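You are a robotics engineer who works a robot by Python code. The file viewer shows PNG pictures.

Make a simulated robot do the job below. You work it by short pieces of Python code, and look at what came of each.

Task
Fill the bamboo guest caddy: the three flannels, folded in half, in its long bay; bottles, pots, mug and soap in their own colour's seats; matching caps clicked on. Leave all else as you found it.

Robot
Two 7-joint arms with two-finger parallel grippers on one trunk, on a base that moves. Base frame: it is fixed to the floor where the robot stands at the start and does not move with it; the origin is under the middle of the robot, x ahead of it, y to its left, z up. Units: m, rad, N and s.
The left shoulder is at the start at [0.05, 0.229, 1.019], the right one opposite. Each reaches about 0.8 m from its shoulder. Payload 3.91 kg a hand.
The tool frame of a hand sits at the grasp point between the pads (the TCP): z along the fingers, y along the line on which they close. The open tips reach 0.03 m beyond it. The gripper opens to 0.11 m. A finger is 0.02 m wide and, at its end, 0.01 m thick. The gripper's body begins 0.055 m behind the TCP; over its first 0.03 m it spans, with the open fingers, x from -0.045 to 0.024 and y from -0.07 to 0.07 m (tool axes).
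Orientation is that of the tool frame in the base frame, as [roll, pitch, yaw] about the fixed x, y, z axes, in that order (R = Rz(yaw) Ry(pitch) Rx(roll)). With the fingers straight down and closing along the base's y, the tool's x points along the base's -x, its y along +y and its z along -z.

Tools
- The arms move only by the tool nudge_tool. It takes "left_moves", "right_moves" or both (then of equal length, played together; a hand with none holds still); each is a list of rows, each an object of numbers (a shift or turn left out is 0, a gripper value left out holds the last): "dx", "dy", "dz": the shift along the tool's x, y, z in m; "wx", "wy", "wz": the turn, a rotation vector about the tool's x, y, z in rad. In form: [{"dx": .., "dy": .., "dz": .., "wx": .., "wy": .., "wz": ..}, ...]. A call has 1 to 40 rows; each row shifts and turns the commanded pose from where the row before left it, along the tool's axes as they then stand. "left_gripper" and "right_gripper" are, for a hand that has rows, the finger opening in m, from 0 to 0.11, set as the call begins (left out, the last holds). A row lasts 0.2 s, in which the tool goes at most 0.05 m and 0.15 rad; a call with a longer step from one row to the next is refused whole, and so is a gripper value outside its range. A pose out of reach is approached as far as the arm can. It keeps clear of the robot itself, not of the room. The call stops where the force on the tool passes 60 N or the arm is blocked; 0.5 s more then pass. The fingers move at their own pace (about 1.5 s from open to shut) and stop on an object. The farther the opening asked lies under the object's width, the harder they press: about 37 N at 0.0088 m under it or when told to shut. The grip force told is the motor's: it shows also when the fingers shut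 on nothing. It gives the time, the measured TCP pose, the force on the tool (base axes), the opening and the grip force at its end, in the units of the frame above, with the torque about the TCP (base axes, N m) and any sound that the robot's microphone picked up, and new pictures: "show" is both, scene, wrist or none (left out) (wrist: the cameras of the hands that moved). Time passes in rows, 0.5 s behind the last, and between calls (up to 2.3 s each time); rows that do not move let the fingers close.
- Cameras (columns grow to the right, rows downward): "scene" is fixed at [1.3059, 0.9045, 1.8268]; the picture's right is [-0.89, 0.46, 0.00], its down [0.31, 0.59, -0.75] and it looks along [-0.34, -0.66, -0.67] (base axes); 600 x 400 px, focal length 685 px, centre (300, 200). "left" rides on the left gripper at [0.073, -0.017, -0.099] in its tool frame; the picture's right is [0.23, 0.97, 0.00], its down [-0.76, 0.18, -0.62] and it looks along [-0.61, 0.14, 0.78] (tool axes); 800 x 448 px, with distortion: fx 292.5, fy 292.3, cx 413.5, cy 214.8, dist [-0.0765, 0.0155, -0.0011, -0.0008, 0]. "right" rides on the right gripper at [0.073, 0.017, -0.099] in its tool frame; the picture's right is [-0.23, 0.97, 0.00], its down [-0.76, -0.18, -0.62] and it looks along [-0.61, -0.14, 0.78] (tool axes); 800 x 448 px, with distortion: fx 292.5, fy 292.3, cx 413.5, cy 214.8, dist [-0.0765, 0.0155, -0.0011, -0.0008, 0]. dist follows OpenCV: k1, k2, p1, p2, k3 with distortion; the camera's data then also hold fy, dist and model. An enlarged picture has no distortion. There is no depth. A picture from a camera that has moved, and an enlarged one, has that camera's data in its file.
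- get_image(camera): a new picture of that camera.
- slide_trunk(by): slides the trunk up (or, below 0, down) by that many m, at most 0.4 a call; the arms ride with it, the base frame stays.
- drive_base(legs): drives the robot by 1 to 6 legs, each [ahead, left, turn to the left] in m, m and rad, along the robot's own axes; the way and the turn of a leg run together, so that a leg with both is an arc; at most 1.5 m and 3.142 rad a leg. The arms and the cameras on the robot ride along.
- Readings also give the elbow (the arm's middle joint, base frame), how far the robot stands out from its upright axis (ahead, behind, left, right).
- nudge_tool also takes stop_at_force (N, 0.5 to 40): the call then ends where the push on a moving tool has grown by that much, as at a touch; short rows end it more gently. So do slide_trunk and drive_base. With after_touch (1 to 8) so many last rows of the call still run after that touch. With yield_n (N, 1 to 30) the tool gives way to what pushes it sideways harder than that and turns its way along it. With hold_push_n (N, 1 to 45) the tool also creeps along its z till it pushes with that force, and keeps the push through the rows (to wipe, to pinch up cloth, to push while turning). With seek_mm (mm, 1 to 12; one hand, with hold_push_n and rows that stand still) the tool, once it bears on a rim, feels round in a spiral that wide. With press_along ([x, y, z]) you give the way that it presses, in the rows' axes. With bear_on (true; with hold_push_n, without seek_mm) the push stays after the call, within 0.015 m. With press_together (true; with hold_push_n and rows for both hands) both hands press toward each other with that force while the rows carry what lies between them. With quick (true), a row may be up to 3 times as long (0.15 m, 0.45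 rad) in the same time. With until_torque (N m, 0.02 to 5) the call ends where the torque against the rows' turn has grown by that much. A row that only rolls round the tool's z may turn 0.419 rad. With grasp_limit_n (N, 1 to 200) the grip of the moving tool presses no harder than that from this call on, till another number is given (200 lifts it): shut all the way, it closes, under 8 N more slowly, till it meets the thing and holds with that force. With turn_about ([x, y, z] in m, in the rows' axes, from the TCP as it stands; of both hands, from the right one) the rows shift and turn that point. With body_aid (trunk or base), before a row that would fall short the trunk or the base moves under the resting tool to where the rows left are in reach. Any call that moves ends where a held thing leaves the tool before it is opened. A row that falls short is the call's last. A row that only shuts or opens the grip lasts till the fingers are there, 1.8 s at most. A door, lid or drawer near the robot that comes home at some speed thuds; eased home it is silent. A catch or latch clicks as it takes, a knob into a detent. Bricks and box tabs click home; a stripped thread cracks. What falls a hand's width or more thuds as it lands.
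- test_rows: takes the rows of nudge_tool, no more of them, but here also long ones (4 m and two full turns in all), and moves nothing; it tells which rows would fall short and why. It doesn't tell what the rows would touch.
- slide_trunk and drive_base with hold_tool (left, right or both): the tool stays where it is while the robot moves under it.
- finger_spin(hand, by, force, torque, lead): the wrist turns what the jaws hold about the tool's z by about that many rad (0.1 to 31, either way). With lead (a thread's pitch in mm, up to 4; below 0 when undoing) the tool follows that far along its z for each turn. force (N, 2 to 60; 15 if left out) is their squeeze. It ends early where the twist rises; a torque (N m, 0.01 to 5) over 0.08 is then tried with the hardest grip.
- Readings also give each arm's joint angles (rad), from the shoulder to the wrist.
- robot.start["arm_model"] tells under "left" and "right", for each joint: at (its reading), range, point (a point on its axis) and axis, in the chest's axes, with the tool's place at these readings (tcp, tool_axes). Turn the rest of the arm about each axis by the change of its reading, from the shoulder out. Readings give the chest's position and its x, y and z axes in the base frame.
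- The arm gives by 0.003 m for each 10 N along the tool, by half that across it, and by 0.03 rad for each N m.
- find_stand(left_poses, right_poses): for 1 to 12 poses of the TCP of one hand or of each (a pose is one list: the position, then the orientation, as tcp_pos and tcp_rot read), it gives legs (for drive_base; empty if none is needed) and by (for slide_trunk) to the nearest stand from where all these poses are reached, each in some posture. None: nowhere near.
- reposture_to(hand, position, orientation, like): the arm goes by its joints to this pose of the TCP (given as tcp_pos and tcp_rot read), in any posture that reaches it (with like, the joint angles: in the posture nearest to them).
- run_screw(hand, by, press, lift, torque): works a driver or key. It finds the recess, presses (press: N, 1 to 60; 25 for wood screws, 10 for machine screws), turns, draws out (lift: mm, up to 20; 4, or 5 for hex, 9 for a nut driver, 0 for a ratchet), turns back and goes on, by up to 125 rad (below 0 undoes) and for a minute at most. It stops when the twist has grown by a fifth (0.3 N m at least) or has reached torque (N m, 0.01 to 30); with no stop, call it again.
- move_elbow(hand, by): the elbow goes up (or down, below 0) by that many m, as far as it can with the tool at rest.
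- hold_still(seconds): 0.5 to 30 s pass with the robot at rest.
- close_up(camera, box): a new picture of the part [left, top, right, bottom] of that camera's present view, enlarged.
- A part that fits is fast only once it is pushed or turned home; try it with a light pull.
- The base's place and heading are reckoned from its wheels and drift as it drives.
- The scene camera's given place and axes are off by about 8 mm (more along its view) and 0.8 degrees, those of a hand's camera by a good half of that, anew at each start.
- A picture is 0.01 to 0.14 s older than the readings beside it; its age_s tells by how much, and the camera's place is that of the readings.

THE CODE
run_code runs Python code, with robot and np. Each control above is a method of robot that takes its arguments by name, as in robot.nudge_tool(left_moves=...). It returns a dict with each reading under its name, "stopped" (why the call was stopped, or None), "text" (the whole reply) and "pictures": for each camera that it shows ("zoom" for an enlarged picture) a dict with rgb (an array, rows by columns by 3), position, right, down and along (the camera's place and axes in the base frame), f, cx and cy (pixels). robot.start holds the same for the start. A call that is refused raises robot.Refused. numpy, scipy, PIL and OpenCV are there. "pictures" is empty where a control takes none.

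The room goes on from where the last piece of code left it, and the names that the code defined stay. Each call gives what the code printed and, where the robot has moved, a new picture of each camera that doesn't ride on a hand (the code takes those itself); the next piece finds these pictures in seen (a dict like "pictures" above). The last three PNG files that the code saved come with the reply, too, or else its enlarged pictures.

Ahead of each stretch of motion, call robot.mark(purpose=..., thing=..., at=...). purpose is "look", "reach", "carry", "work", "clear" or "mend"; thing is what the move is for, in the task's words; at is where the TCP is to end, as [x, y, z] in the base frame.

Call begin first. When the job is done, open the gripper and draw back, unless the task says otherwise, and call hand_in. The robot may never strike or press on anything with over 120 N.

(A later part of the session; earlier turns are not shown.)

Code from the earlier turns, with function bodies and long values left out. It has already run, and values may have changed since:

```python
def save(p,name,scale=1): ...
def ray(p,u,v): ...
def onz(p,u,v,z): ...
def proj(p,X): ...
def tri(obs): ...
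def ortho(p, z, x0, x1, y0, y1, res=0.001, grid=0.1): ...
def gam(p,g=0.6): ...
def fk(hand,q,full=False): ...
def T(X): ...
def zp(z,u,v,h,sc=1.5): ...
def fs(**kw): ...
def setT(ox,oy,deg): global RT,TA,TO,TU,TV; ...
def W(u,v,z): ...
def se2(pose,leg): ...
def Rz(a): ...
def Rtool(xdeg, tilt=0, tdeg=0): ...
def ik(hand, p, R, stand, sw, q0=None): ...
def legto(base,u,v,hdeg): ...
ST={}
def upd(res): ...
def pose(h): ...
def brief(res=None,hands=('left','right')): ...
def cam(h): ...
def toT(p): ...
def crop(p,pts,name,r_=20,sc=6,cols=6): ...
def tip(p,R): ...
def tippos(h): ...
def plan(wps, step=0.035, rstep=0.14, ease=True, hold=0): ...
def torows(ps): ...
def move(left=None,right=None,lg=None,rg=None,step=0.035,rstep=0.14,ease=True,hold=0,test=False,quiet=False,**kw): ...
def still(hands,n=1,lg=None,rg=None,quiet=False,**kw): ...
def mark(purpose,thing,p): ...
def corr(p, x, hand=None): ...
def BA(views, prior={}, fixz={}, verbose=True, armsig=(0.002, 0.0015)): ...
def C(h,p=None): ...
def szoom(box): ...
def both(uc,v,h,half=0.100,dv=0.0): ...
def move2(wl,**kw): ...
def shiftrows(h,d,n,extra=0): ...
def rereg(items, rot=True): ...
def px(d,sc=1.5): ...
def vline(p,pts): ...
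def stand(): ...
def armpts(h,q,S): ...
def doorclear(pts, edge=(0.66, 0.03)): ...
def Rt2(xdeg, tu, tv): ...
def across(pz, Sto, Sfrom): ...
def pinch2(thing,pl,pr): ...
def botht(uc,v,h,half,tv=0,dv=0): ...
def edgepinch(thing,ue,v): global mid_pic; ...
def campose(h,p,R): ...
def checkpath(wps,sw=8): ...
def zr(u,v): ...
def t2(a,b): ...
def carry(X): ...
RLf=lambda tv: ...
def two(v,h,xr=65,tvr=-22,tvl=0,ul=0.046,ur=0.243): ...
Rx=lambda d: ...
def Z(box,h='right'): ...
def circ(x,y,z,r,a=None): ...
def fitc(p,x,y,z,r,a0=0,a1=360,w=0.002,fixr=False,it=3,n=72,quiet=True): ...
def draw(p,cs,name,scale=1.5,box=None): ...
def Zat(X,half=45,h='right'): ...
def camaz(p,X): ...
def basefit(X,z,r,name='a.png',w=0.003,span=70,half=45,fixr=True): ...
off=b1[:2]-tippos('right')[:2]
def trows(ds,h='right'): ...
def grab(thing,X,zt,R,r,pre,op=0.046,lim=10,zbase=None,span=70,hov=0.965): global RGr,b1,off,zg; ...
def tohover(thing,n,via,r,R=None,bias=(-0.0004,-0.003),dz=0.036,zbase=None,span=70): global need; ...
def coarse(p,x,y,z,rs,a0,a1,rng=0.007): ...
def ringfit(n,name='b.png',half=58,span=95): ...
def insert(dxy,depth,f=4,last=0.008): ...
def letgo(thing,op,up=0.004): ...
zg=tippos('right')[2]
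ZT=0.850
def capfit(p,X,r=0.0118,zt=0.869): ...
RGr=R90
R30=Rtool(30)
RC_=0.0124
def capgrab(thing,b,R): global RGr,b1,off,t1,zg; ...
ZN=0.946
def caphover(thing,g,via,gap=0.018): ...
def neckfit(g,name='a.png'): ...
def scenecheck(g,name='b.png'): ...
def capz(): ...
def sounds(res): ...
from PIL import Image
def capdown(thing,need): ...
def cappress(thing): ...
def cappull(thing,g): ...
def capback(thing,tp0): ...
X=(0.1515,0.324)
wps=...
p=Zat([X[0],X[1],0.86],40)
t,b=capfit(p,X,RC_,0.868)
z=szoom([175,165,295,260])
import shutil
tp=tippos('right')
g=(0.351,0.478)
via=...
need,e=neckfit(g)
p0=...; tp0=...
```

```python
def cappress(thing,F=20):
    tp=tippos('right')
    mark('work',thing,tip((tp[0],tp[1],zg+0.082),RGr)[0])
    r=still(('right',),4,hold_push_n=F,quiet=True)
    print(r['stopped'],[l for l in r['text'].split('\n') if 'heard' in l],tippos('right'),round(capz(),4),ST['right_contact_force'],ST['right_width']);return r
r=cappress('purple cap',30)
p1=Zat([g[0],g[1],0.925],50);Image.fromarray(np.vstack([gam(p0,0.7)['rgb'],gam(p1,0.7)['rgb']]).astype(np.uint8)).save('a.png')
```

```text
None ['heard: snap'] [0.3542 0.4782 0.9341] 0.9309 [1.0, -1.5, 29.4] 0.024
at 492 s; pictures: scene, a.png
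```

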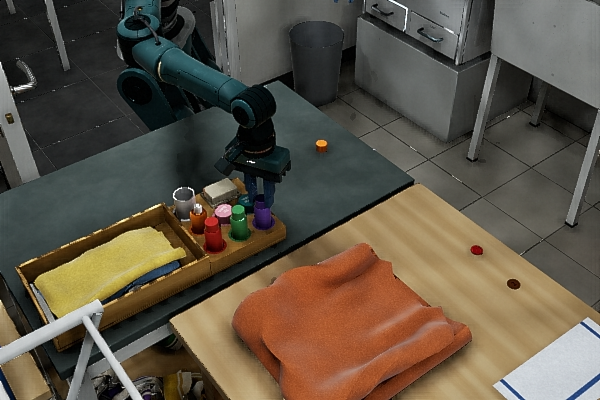

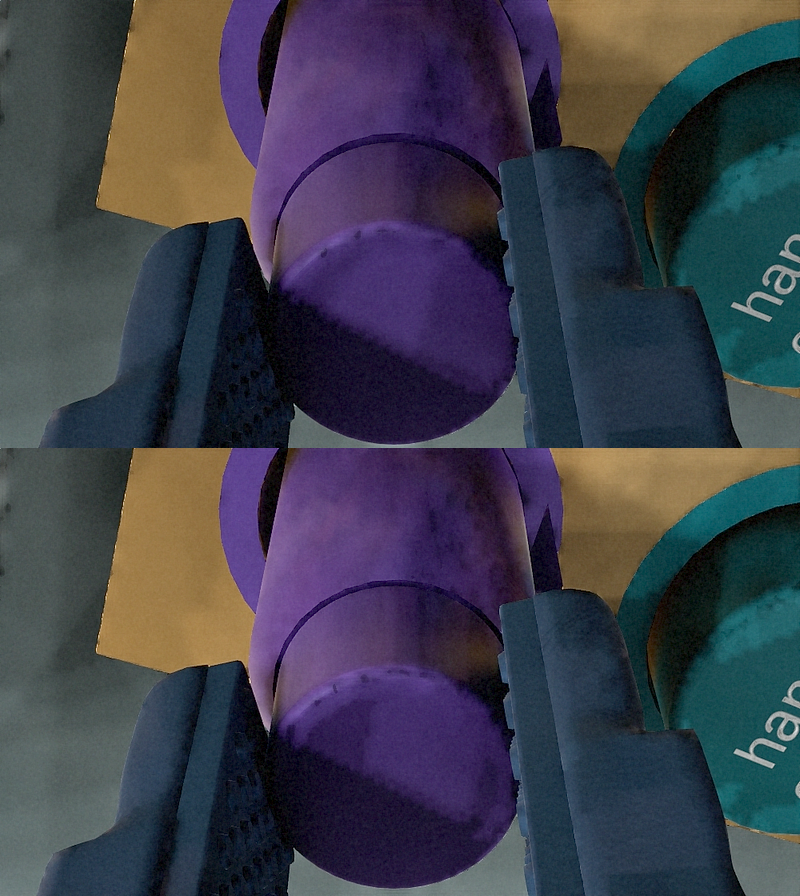

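```python
def cappull(thing,g):
    tp=tippos('right');p0=Zat([g[0],g[1],0.925],50)
    d=ST['right_contact_force'][2]*0.00047+0.0033
    mark('work',thing,tip((tp[0],tp[1],tp[2]+0.004),RGr)[0])
    r=upd(robot.nudge_tool(right_moves=trows([(0,0,d/3)]*3)))
    print(round(d,4),[l for l in r['text'].split('\n') if 'heard' in l],tippos('right'),round(capz(),4),ST['right_contact_force'],ST['right_width'])
    p1=Zat([g[0],g[1],0.925],50)
    Image.fromarray(np.vstack([gam(p0,0.7)['rgb'],gam(p1,0.7)['rgb']]).astype(np.uint8)).save('a.png');return tp
tp0=cappull('purple cap',g)
```

```text
0.0171 [] [0.3546 0.4783 0.9353] 0.9321 [-0.1, 0.1, -0.1] 0.024
at 493 s; pictures: scene, a.png
```

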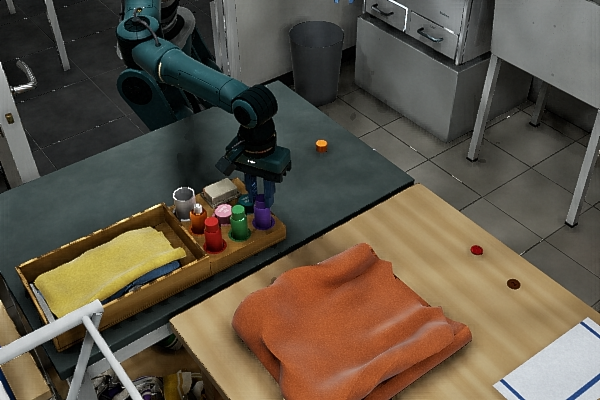

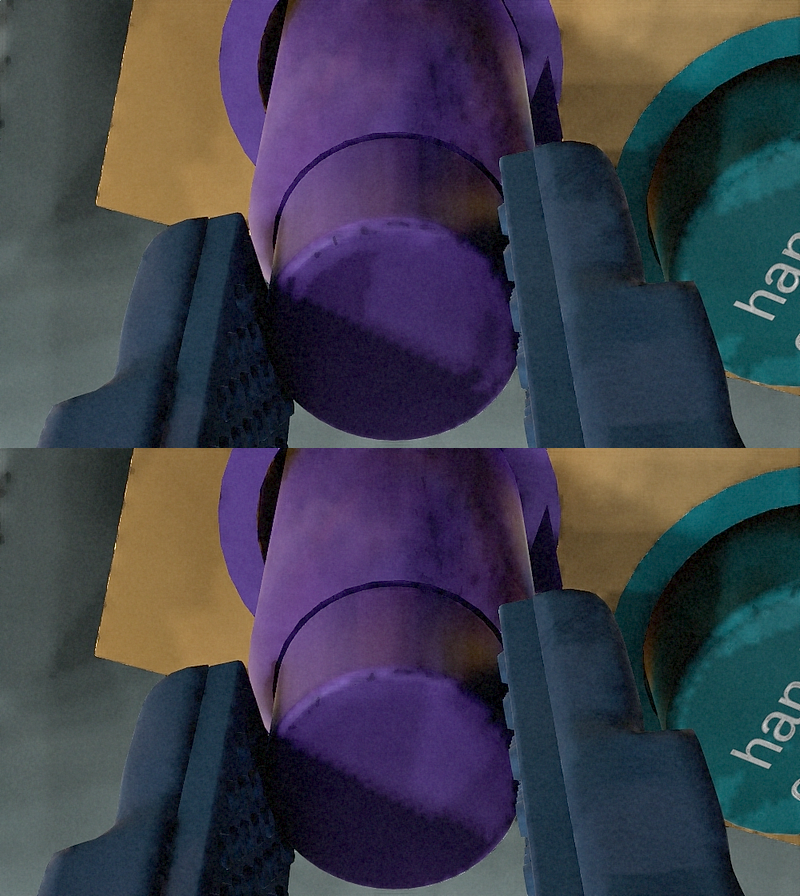

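```python
tp=capback('purple cap',tp0)
print(tippos('right'),ST['right_contact_force'],ST['right_width'])
X=(0.091,0.321)
mark('reach','orange cap',tip((X[0],X[1],0.854),R30)[0])
wps=[tip((tp[0],tp[1],0.975),R30),tip((tp[0]-0.03,tp[1]-0.022,0.99),R30),tip((0.18,0.372,0.975),R30),tip((X[0]+0.01,X[1]+0.006,0.935),R30),tip((X[0],X[1],0.91),R30)]
move(right=wps,step=[0.02,0.03,0.04,0.035,0.02],quiet=True)
print(tippos('right'),ST['right_contact_force'],ST['right_width'],ST['right_joint angles'])
p=Zat([X[0],X[1],0.86],40)
t,b=capfit(p,X,RC_,0.868);draw(p,[t,b],'a.png')
z=szoom([175,165,295,260]);Image.fromarray(gam(z,0.7)['rgb'].astype(np.uint8)).save('b.png')
```

```text
[0.3536 0.479  0.9345] 0.9313 [0.2, 0.1, 0.2] 0.024
[0.3538 0.4788 0.9384] [-0.1, 0.0, 0.4] 0.0381
[0.0913 0.3209 0.9103] [-0.2, 0.1, 0.5] 0.0381 [1.077, 1.105, -1.148, 1.607, -1.784, 1.55, 2.278]
top [0.0901 0.3203 0.868  0.0124] 0.0 base [0.0898 0.3202 0.85   0.0124] 0.04 top z 0.8672
at 497 s; pictures: scene, a.png, b.png
```

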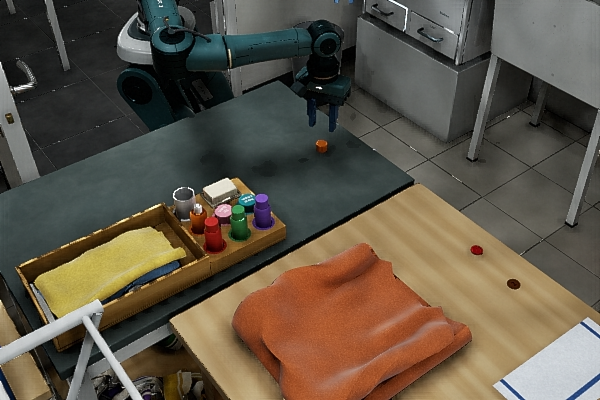

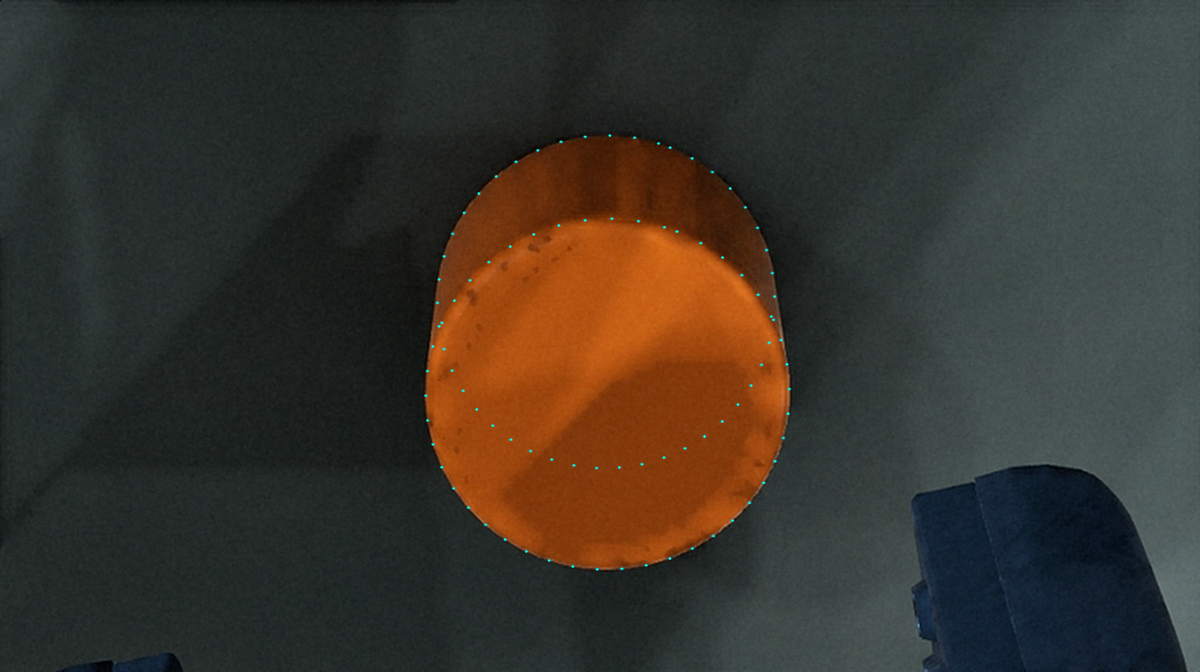

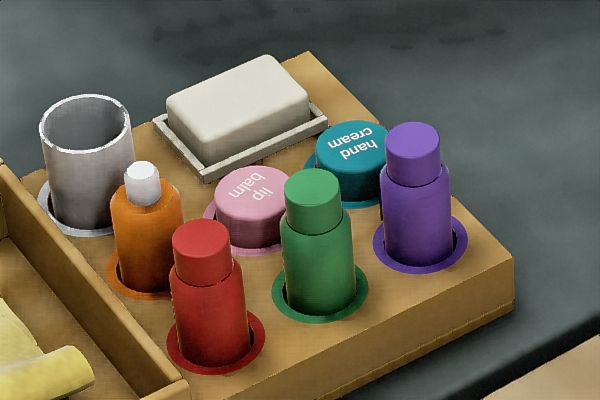

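```python
capgrab('orange cap',b,R30)
assert 0.022<ST['right_width']<0.026 and np.linalg.norm(off)<0.0045
shutil.copy('a.png','b.png')
tp=tippos('right');g=(0.4605,0.424)
via=[tip((tp[0]+0.003,tp[1]+0.001,zg+0.035),R30),tip((tp[0]+0.06,tp[1]+0.017,zg+0.095),R30),tip((0.27,0.371,zg+0.138),R30),tip((0.44,0.418,zg+0.138),R30)]
R=RGr;gg=np.array(g)-off;zl=zg+ZN-ZT+0.018
mark('carry','orange cap',tip((gg[0],gg[1],zg+0.081),R)[0])
move(right=via+[tip((gg[0],gg[1],zl+0.014),R),tip((gg[0],gg[1],zl),R)],step=[0.025,0.03,0.035,0.035,0.02,0.008],quiet=True)
print(tippos('right'),ST['right_contact_force'],ST['right_width'],ST['right_joint angles'])
need,e=neckfit(g)
save(C('right'),'c.png')
```

```text
[0.0921 0.3185 0.8537] [0.0, -0.2, 0.4] 0.0381
[0.0924 0.3188 0.8541] base [0.0899 0.3197 0.85   0.0125] 0.04 top [0.0901 0.3198 0.8675 0.0125] 0.01 in jaws [-0.0017 -0.002 ] 0.024 24.1 [0.0, 0.3, 0.5]
[0.463  0.4232 0.9677] [0.0, 0.1, 0.2] 0.024 [0.946, 1.672, -1.119, 1.089, -1.443, 1.456, 1.25]
foot [0.4611 0.4229 0.9308 0.0079] 0.04 free r 0.00781 top [0.4612 0.4229 0.946  0.0062] 0.04 cap [0.4604 0.424  0.9636 0.0125] 0.04 pred [0.4605 0.4241]
need mm [ 0.7  -1.16] [ 0.73 -1.15]
at 504 s; pictures: scene, b.png, a.png, c.png
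```

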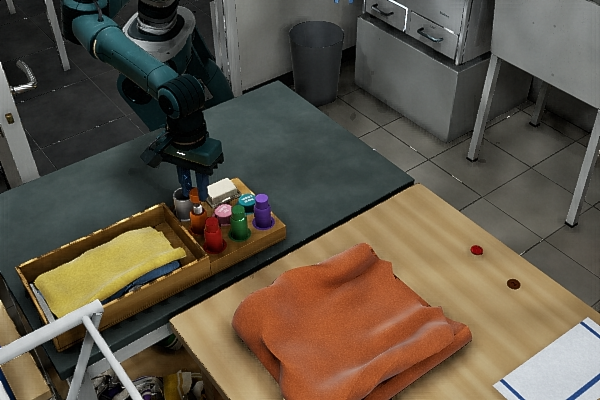

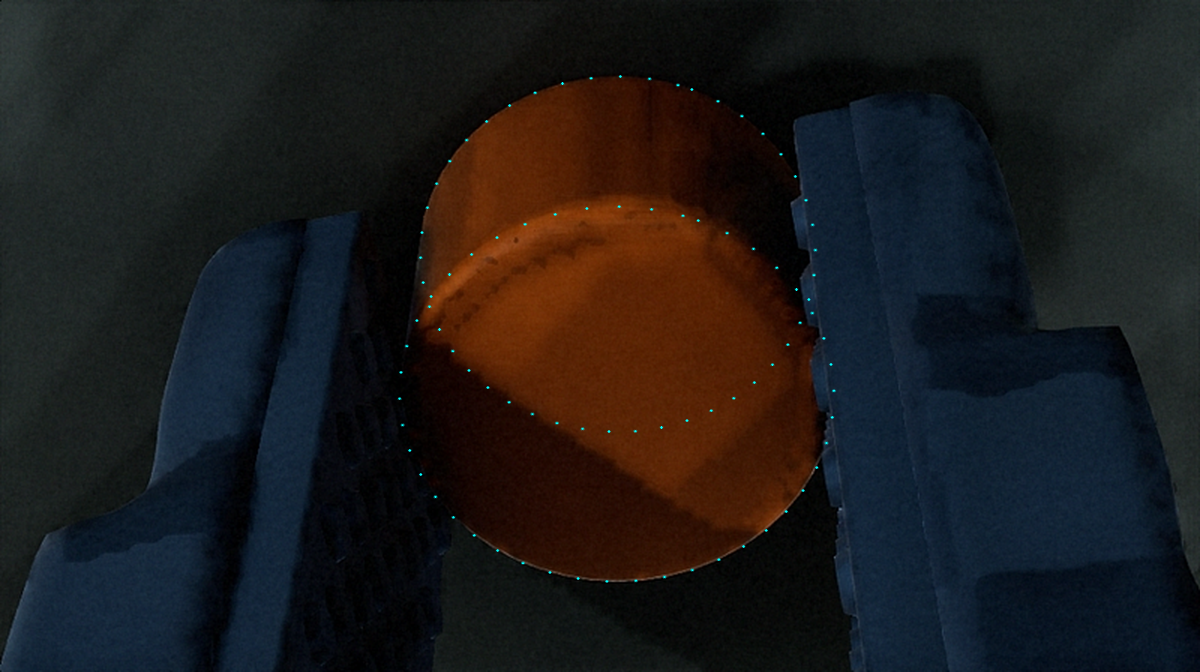

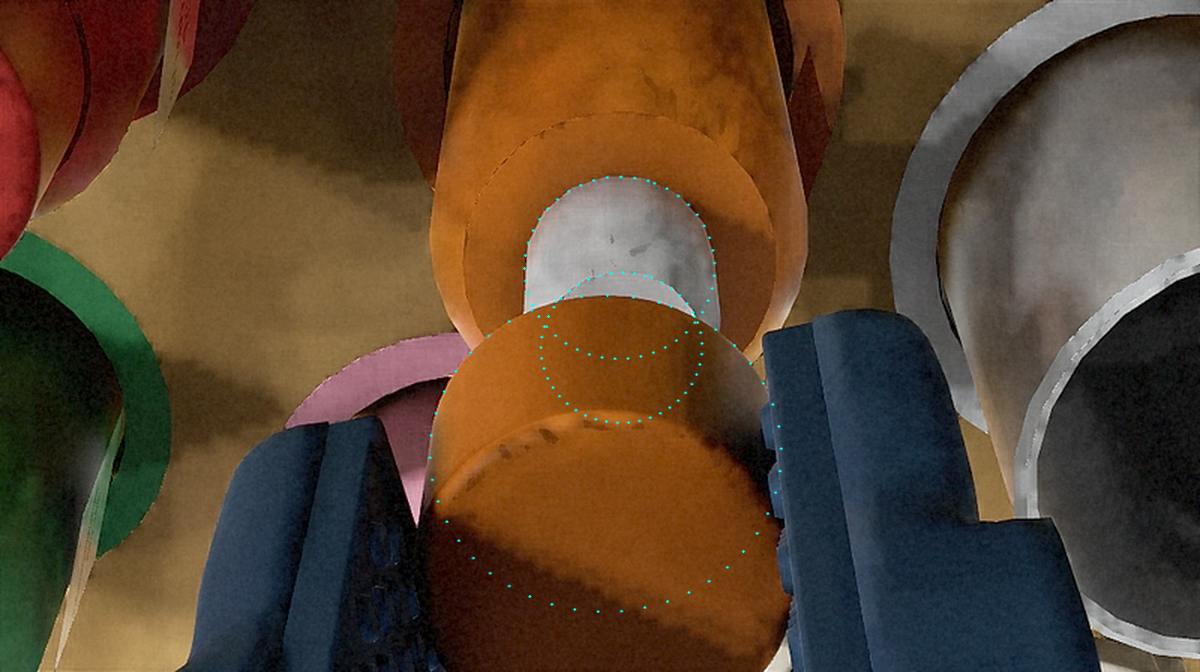

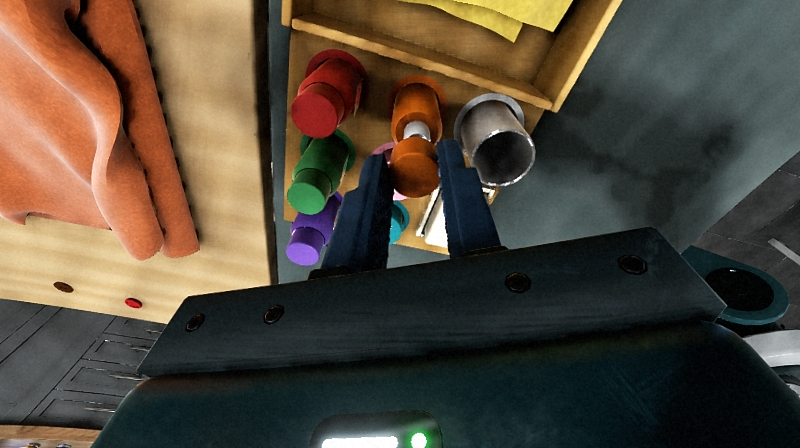

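```python
r=capdown('orange cap',need)
snapped=False
if capz()<0.9345:
    r=cappress('orange cap',27)
    snapped='heard: snap' in r['text']
if snapped:
    tp=tippos('right');p0=Zat([g[0],g[1],0.925],50)
    d=ST['right_contact_force'][2]*0.00047+0.0038
    mark('work','orange cap',tip((tp[0],tp[1],tp[2]+0.004),RGr)[0])
    r=upd(robot.nudge_tool(right_moves=trows([(0,0,d/3)]*3)));tp0=tp
    print(round(d,4),[l for l in r['text'].split('\n') if 'heard' in l],tippos('right'),round(capz(),4),ST['right_contact_force'],ST['right_width'])
    p1=Zat([g[0],g[1],0.925],50)
    Image.fromarray(np.vstack([gam(p0,0.7)['rgb'],gam(p1,0.7)['rgb']]).astype(np.uint8)).save('a.png')
else:
    p0=Zat([g[0],g[1],0.925],50);Image.fromarray(gam(p0,0.7)['rgb'].astype(np.uint8)).save('a.png')
```

```text
stopped in row 13 (right hand): the force on the tool changed by as much as was asked; the commanded pose now lies on the row's line, as far along as the tool got [] [0.4636 0.4214 0.9365] 0.9324 [0.2, 0.0, 1.0] 0.024
None ['heard: snap'] [0.4636 0.4218 0.9355] 0.9314 [0.6, -0.9, 24.3] 0.024
0.0152 [] [0.4633 0.4215 0.9375] 0.9334 [-0.3, -0.1, -0.2] 0.024
at 509 s; pictures: scene, a.png
```

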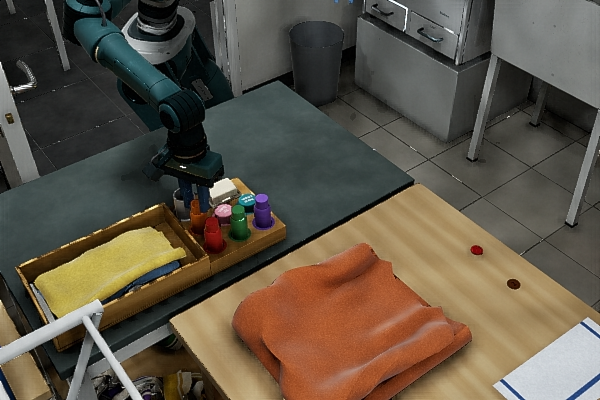

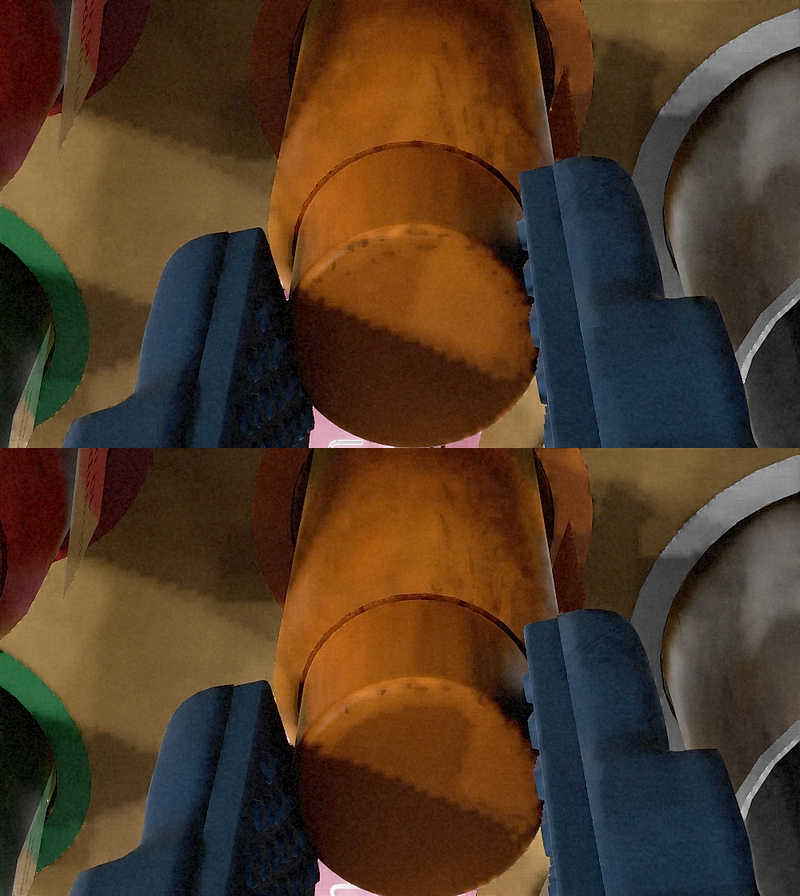

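```python
tp=tippos('right')
pre=[tip((tp[0],tp[1],0.98),R30),tip((tp[0]-0.005,tp[1]-0.04,1.04),R30),tip((0.44,0.24,1.10),R30)]
move(right=pre,step=[0.02,0.035,0.04],test=True)
tp=capback('orange cap',tp0)
print(tippos('right'),ST['right_contact_force'],ST['right_width'])
mark('clear','caddy',tip((0.44,0.24,1.10),R30)[0])
wps=[tip((tp[0],tp[1],0.98),R30),tip((tp[0]-0.005,tp[1]-0.04,1.04),R30),tip((0.44,0.24,1.10),R30)]
move(right=wps,step=[0.02,0.035,0.04],test=True)
print(ST['right_elbow'],ST['right_joint angles'])
```

```text
10 rows: every row is in reach
[0.4636 0.4218 0.936 ] 0.9319 [0.0, -0.2, -0.2] 0.024
[0.4634 0.422  0.9395] [0.3, 0.0, 0.5] 0.0378
9 rows: every row is in reach
[1.0787, -0.305, 1.22] [0.895, 1.667, -1.173, 1.086, -1.386, 1.358, 1.239]
at 510 s; pictures: scene
```

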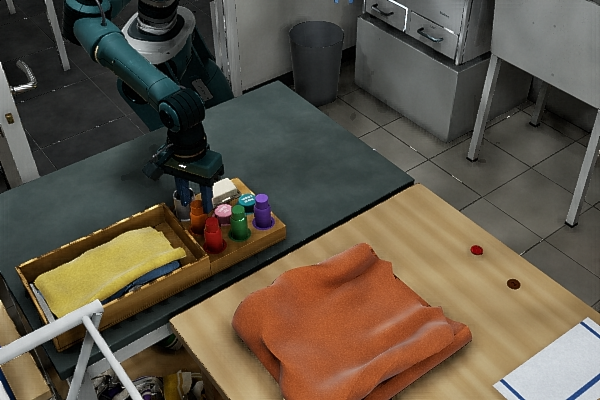

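```python
end=(0.35,0.30,1.08)
mark('clear','caddy',tip(end,R30)[0])
wps=[tip((tp[0],tp[1],0.98),R30),tip((tp[0]-0.025,tp[1]-0.03,1.03),R30),tip(end,R30)]
move(right=wps,step=[0.02,0.03,0.035],quiet=True)
print(tippos('right'),ST['right_contact_force'],ST['right_width'],ST['right_elbow'],ST['right_joint angles'])
z=szoom([175,165,295,260]);Image.fromarray(gam(z,0.7)['rgb'].astype(np.uint8)).save('a.png')
z=szoom([5,190,230,360]);Image.fromarray(gam(z,0.8)['rgb'].astype(np.uint8)).save('b.png')
save(C('right'),'c.png')
```

```text
[0.3496 0.2998 1.0799] [0.0, -0.1, 0.3] 0.0378 [1.1272, -0.359, 1.267] [1.021, 1.934, -0.899, 1.836, -1.353, 1.669, 1.799]
at 513 s; pictures: scene, a.png, b.png, c.png
```

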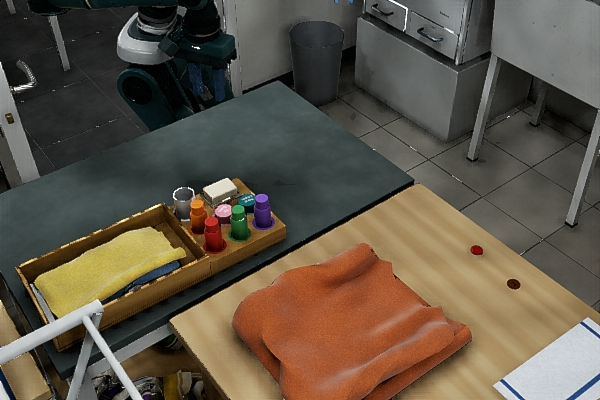

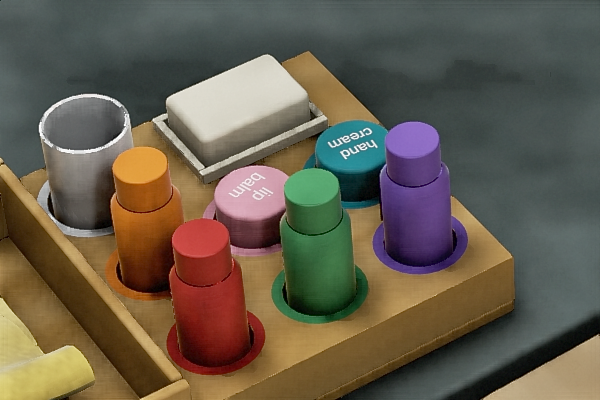

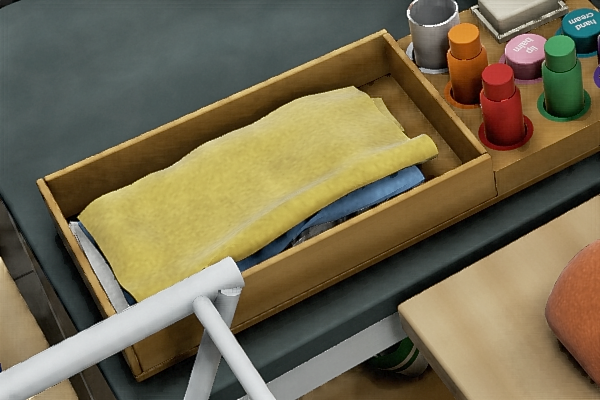

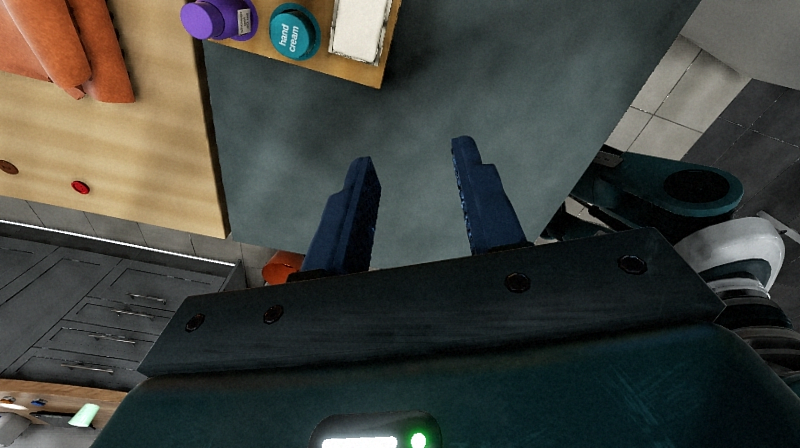

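```python
s0=robot.start['pictures']['scene']['rgb'];s1=robot.get_image(camera='scene')['pictures']['scene']['rgb']
import cv2
a=np.hstack([s0,s1]).astype(np.uint8);Image.fromarray(cv2.resize(a,None,fx=1.3,fy=1.3,interpolation=cv2.INTER_CUBIC)).save('a.png')
d=np.abs(cv2.GaussianBlur(s0.astype(np.float32),(0,0),1.2)-cv2.GaussianBlur(s1.astype(np.float32),(0,0),1.2)).max(2)
Image.fromarray(cv2.resize(np.clip(d*4,0,255).astype(np.uint8),None,fx=1.5,fy=1.5)).save('b.png')
save(C('left'),'c.png')
```

```text
at 513 s; pictures: a.png, b.png, c.png
```

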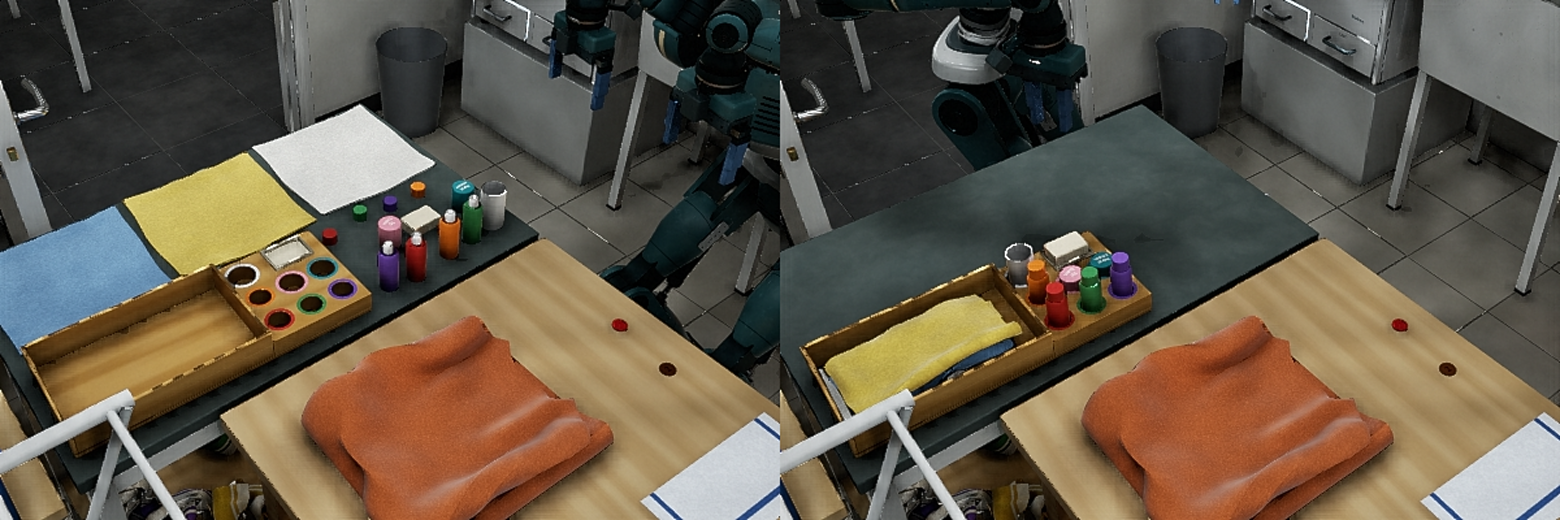

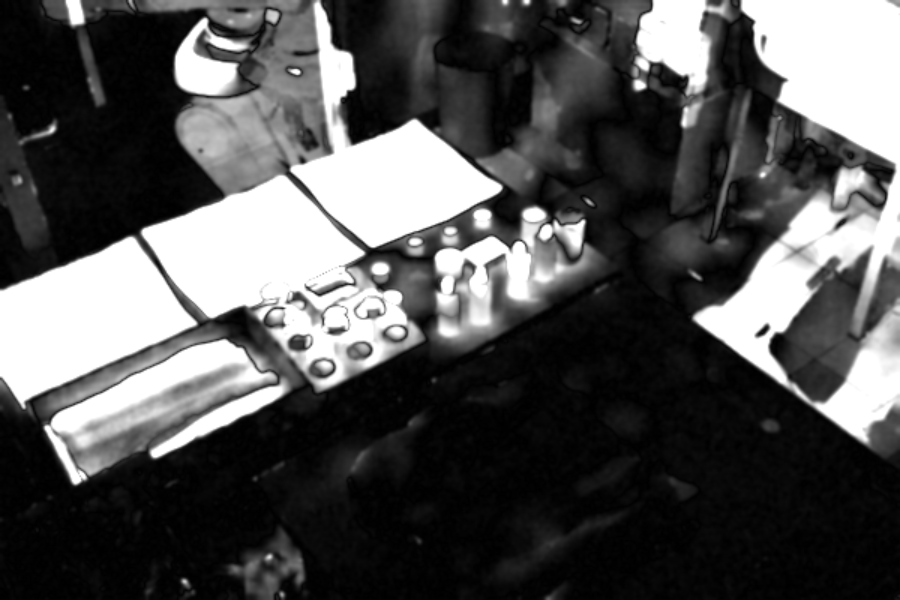

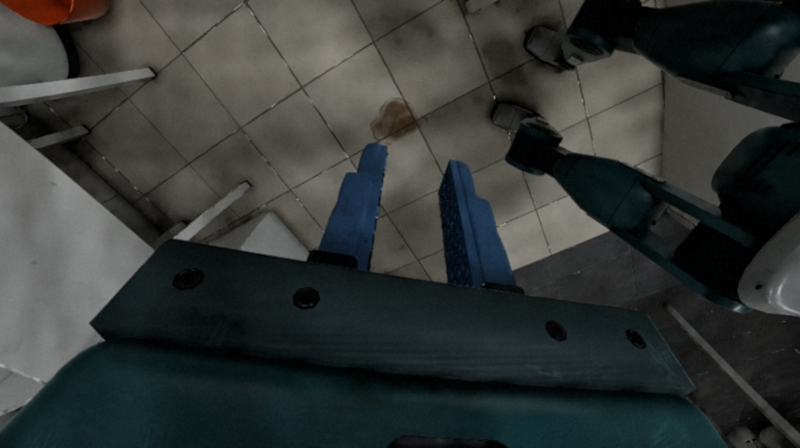

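Request:
hand_in()

```text
Handed in.
```

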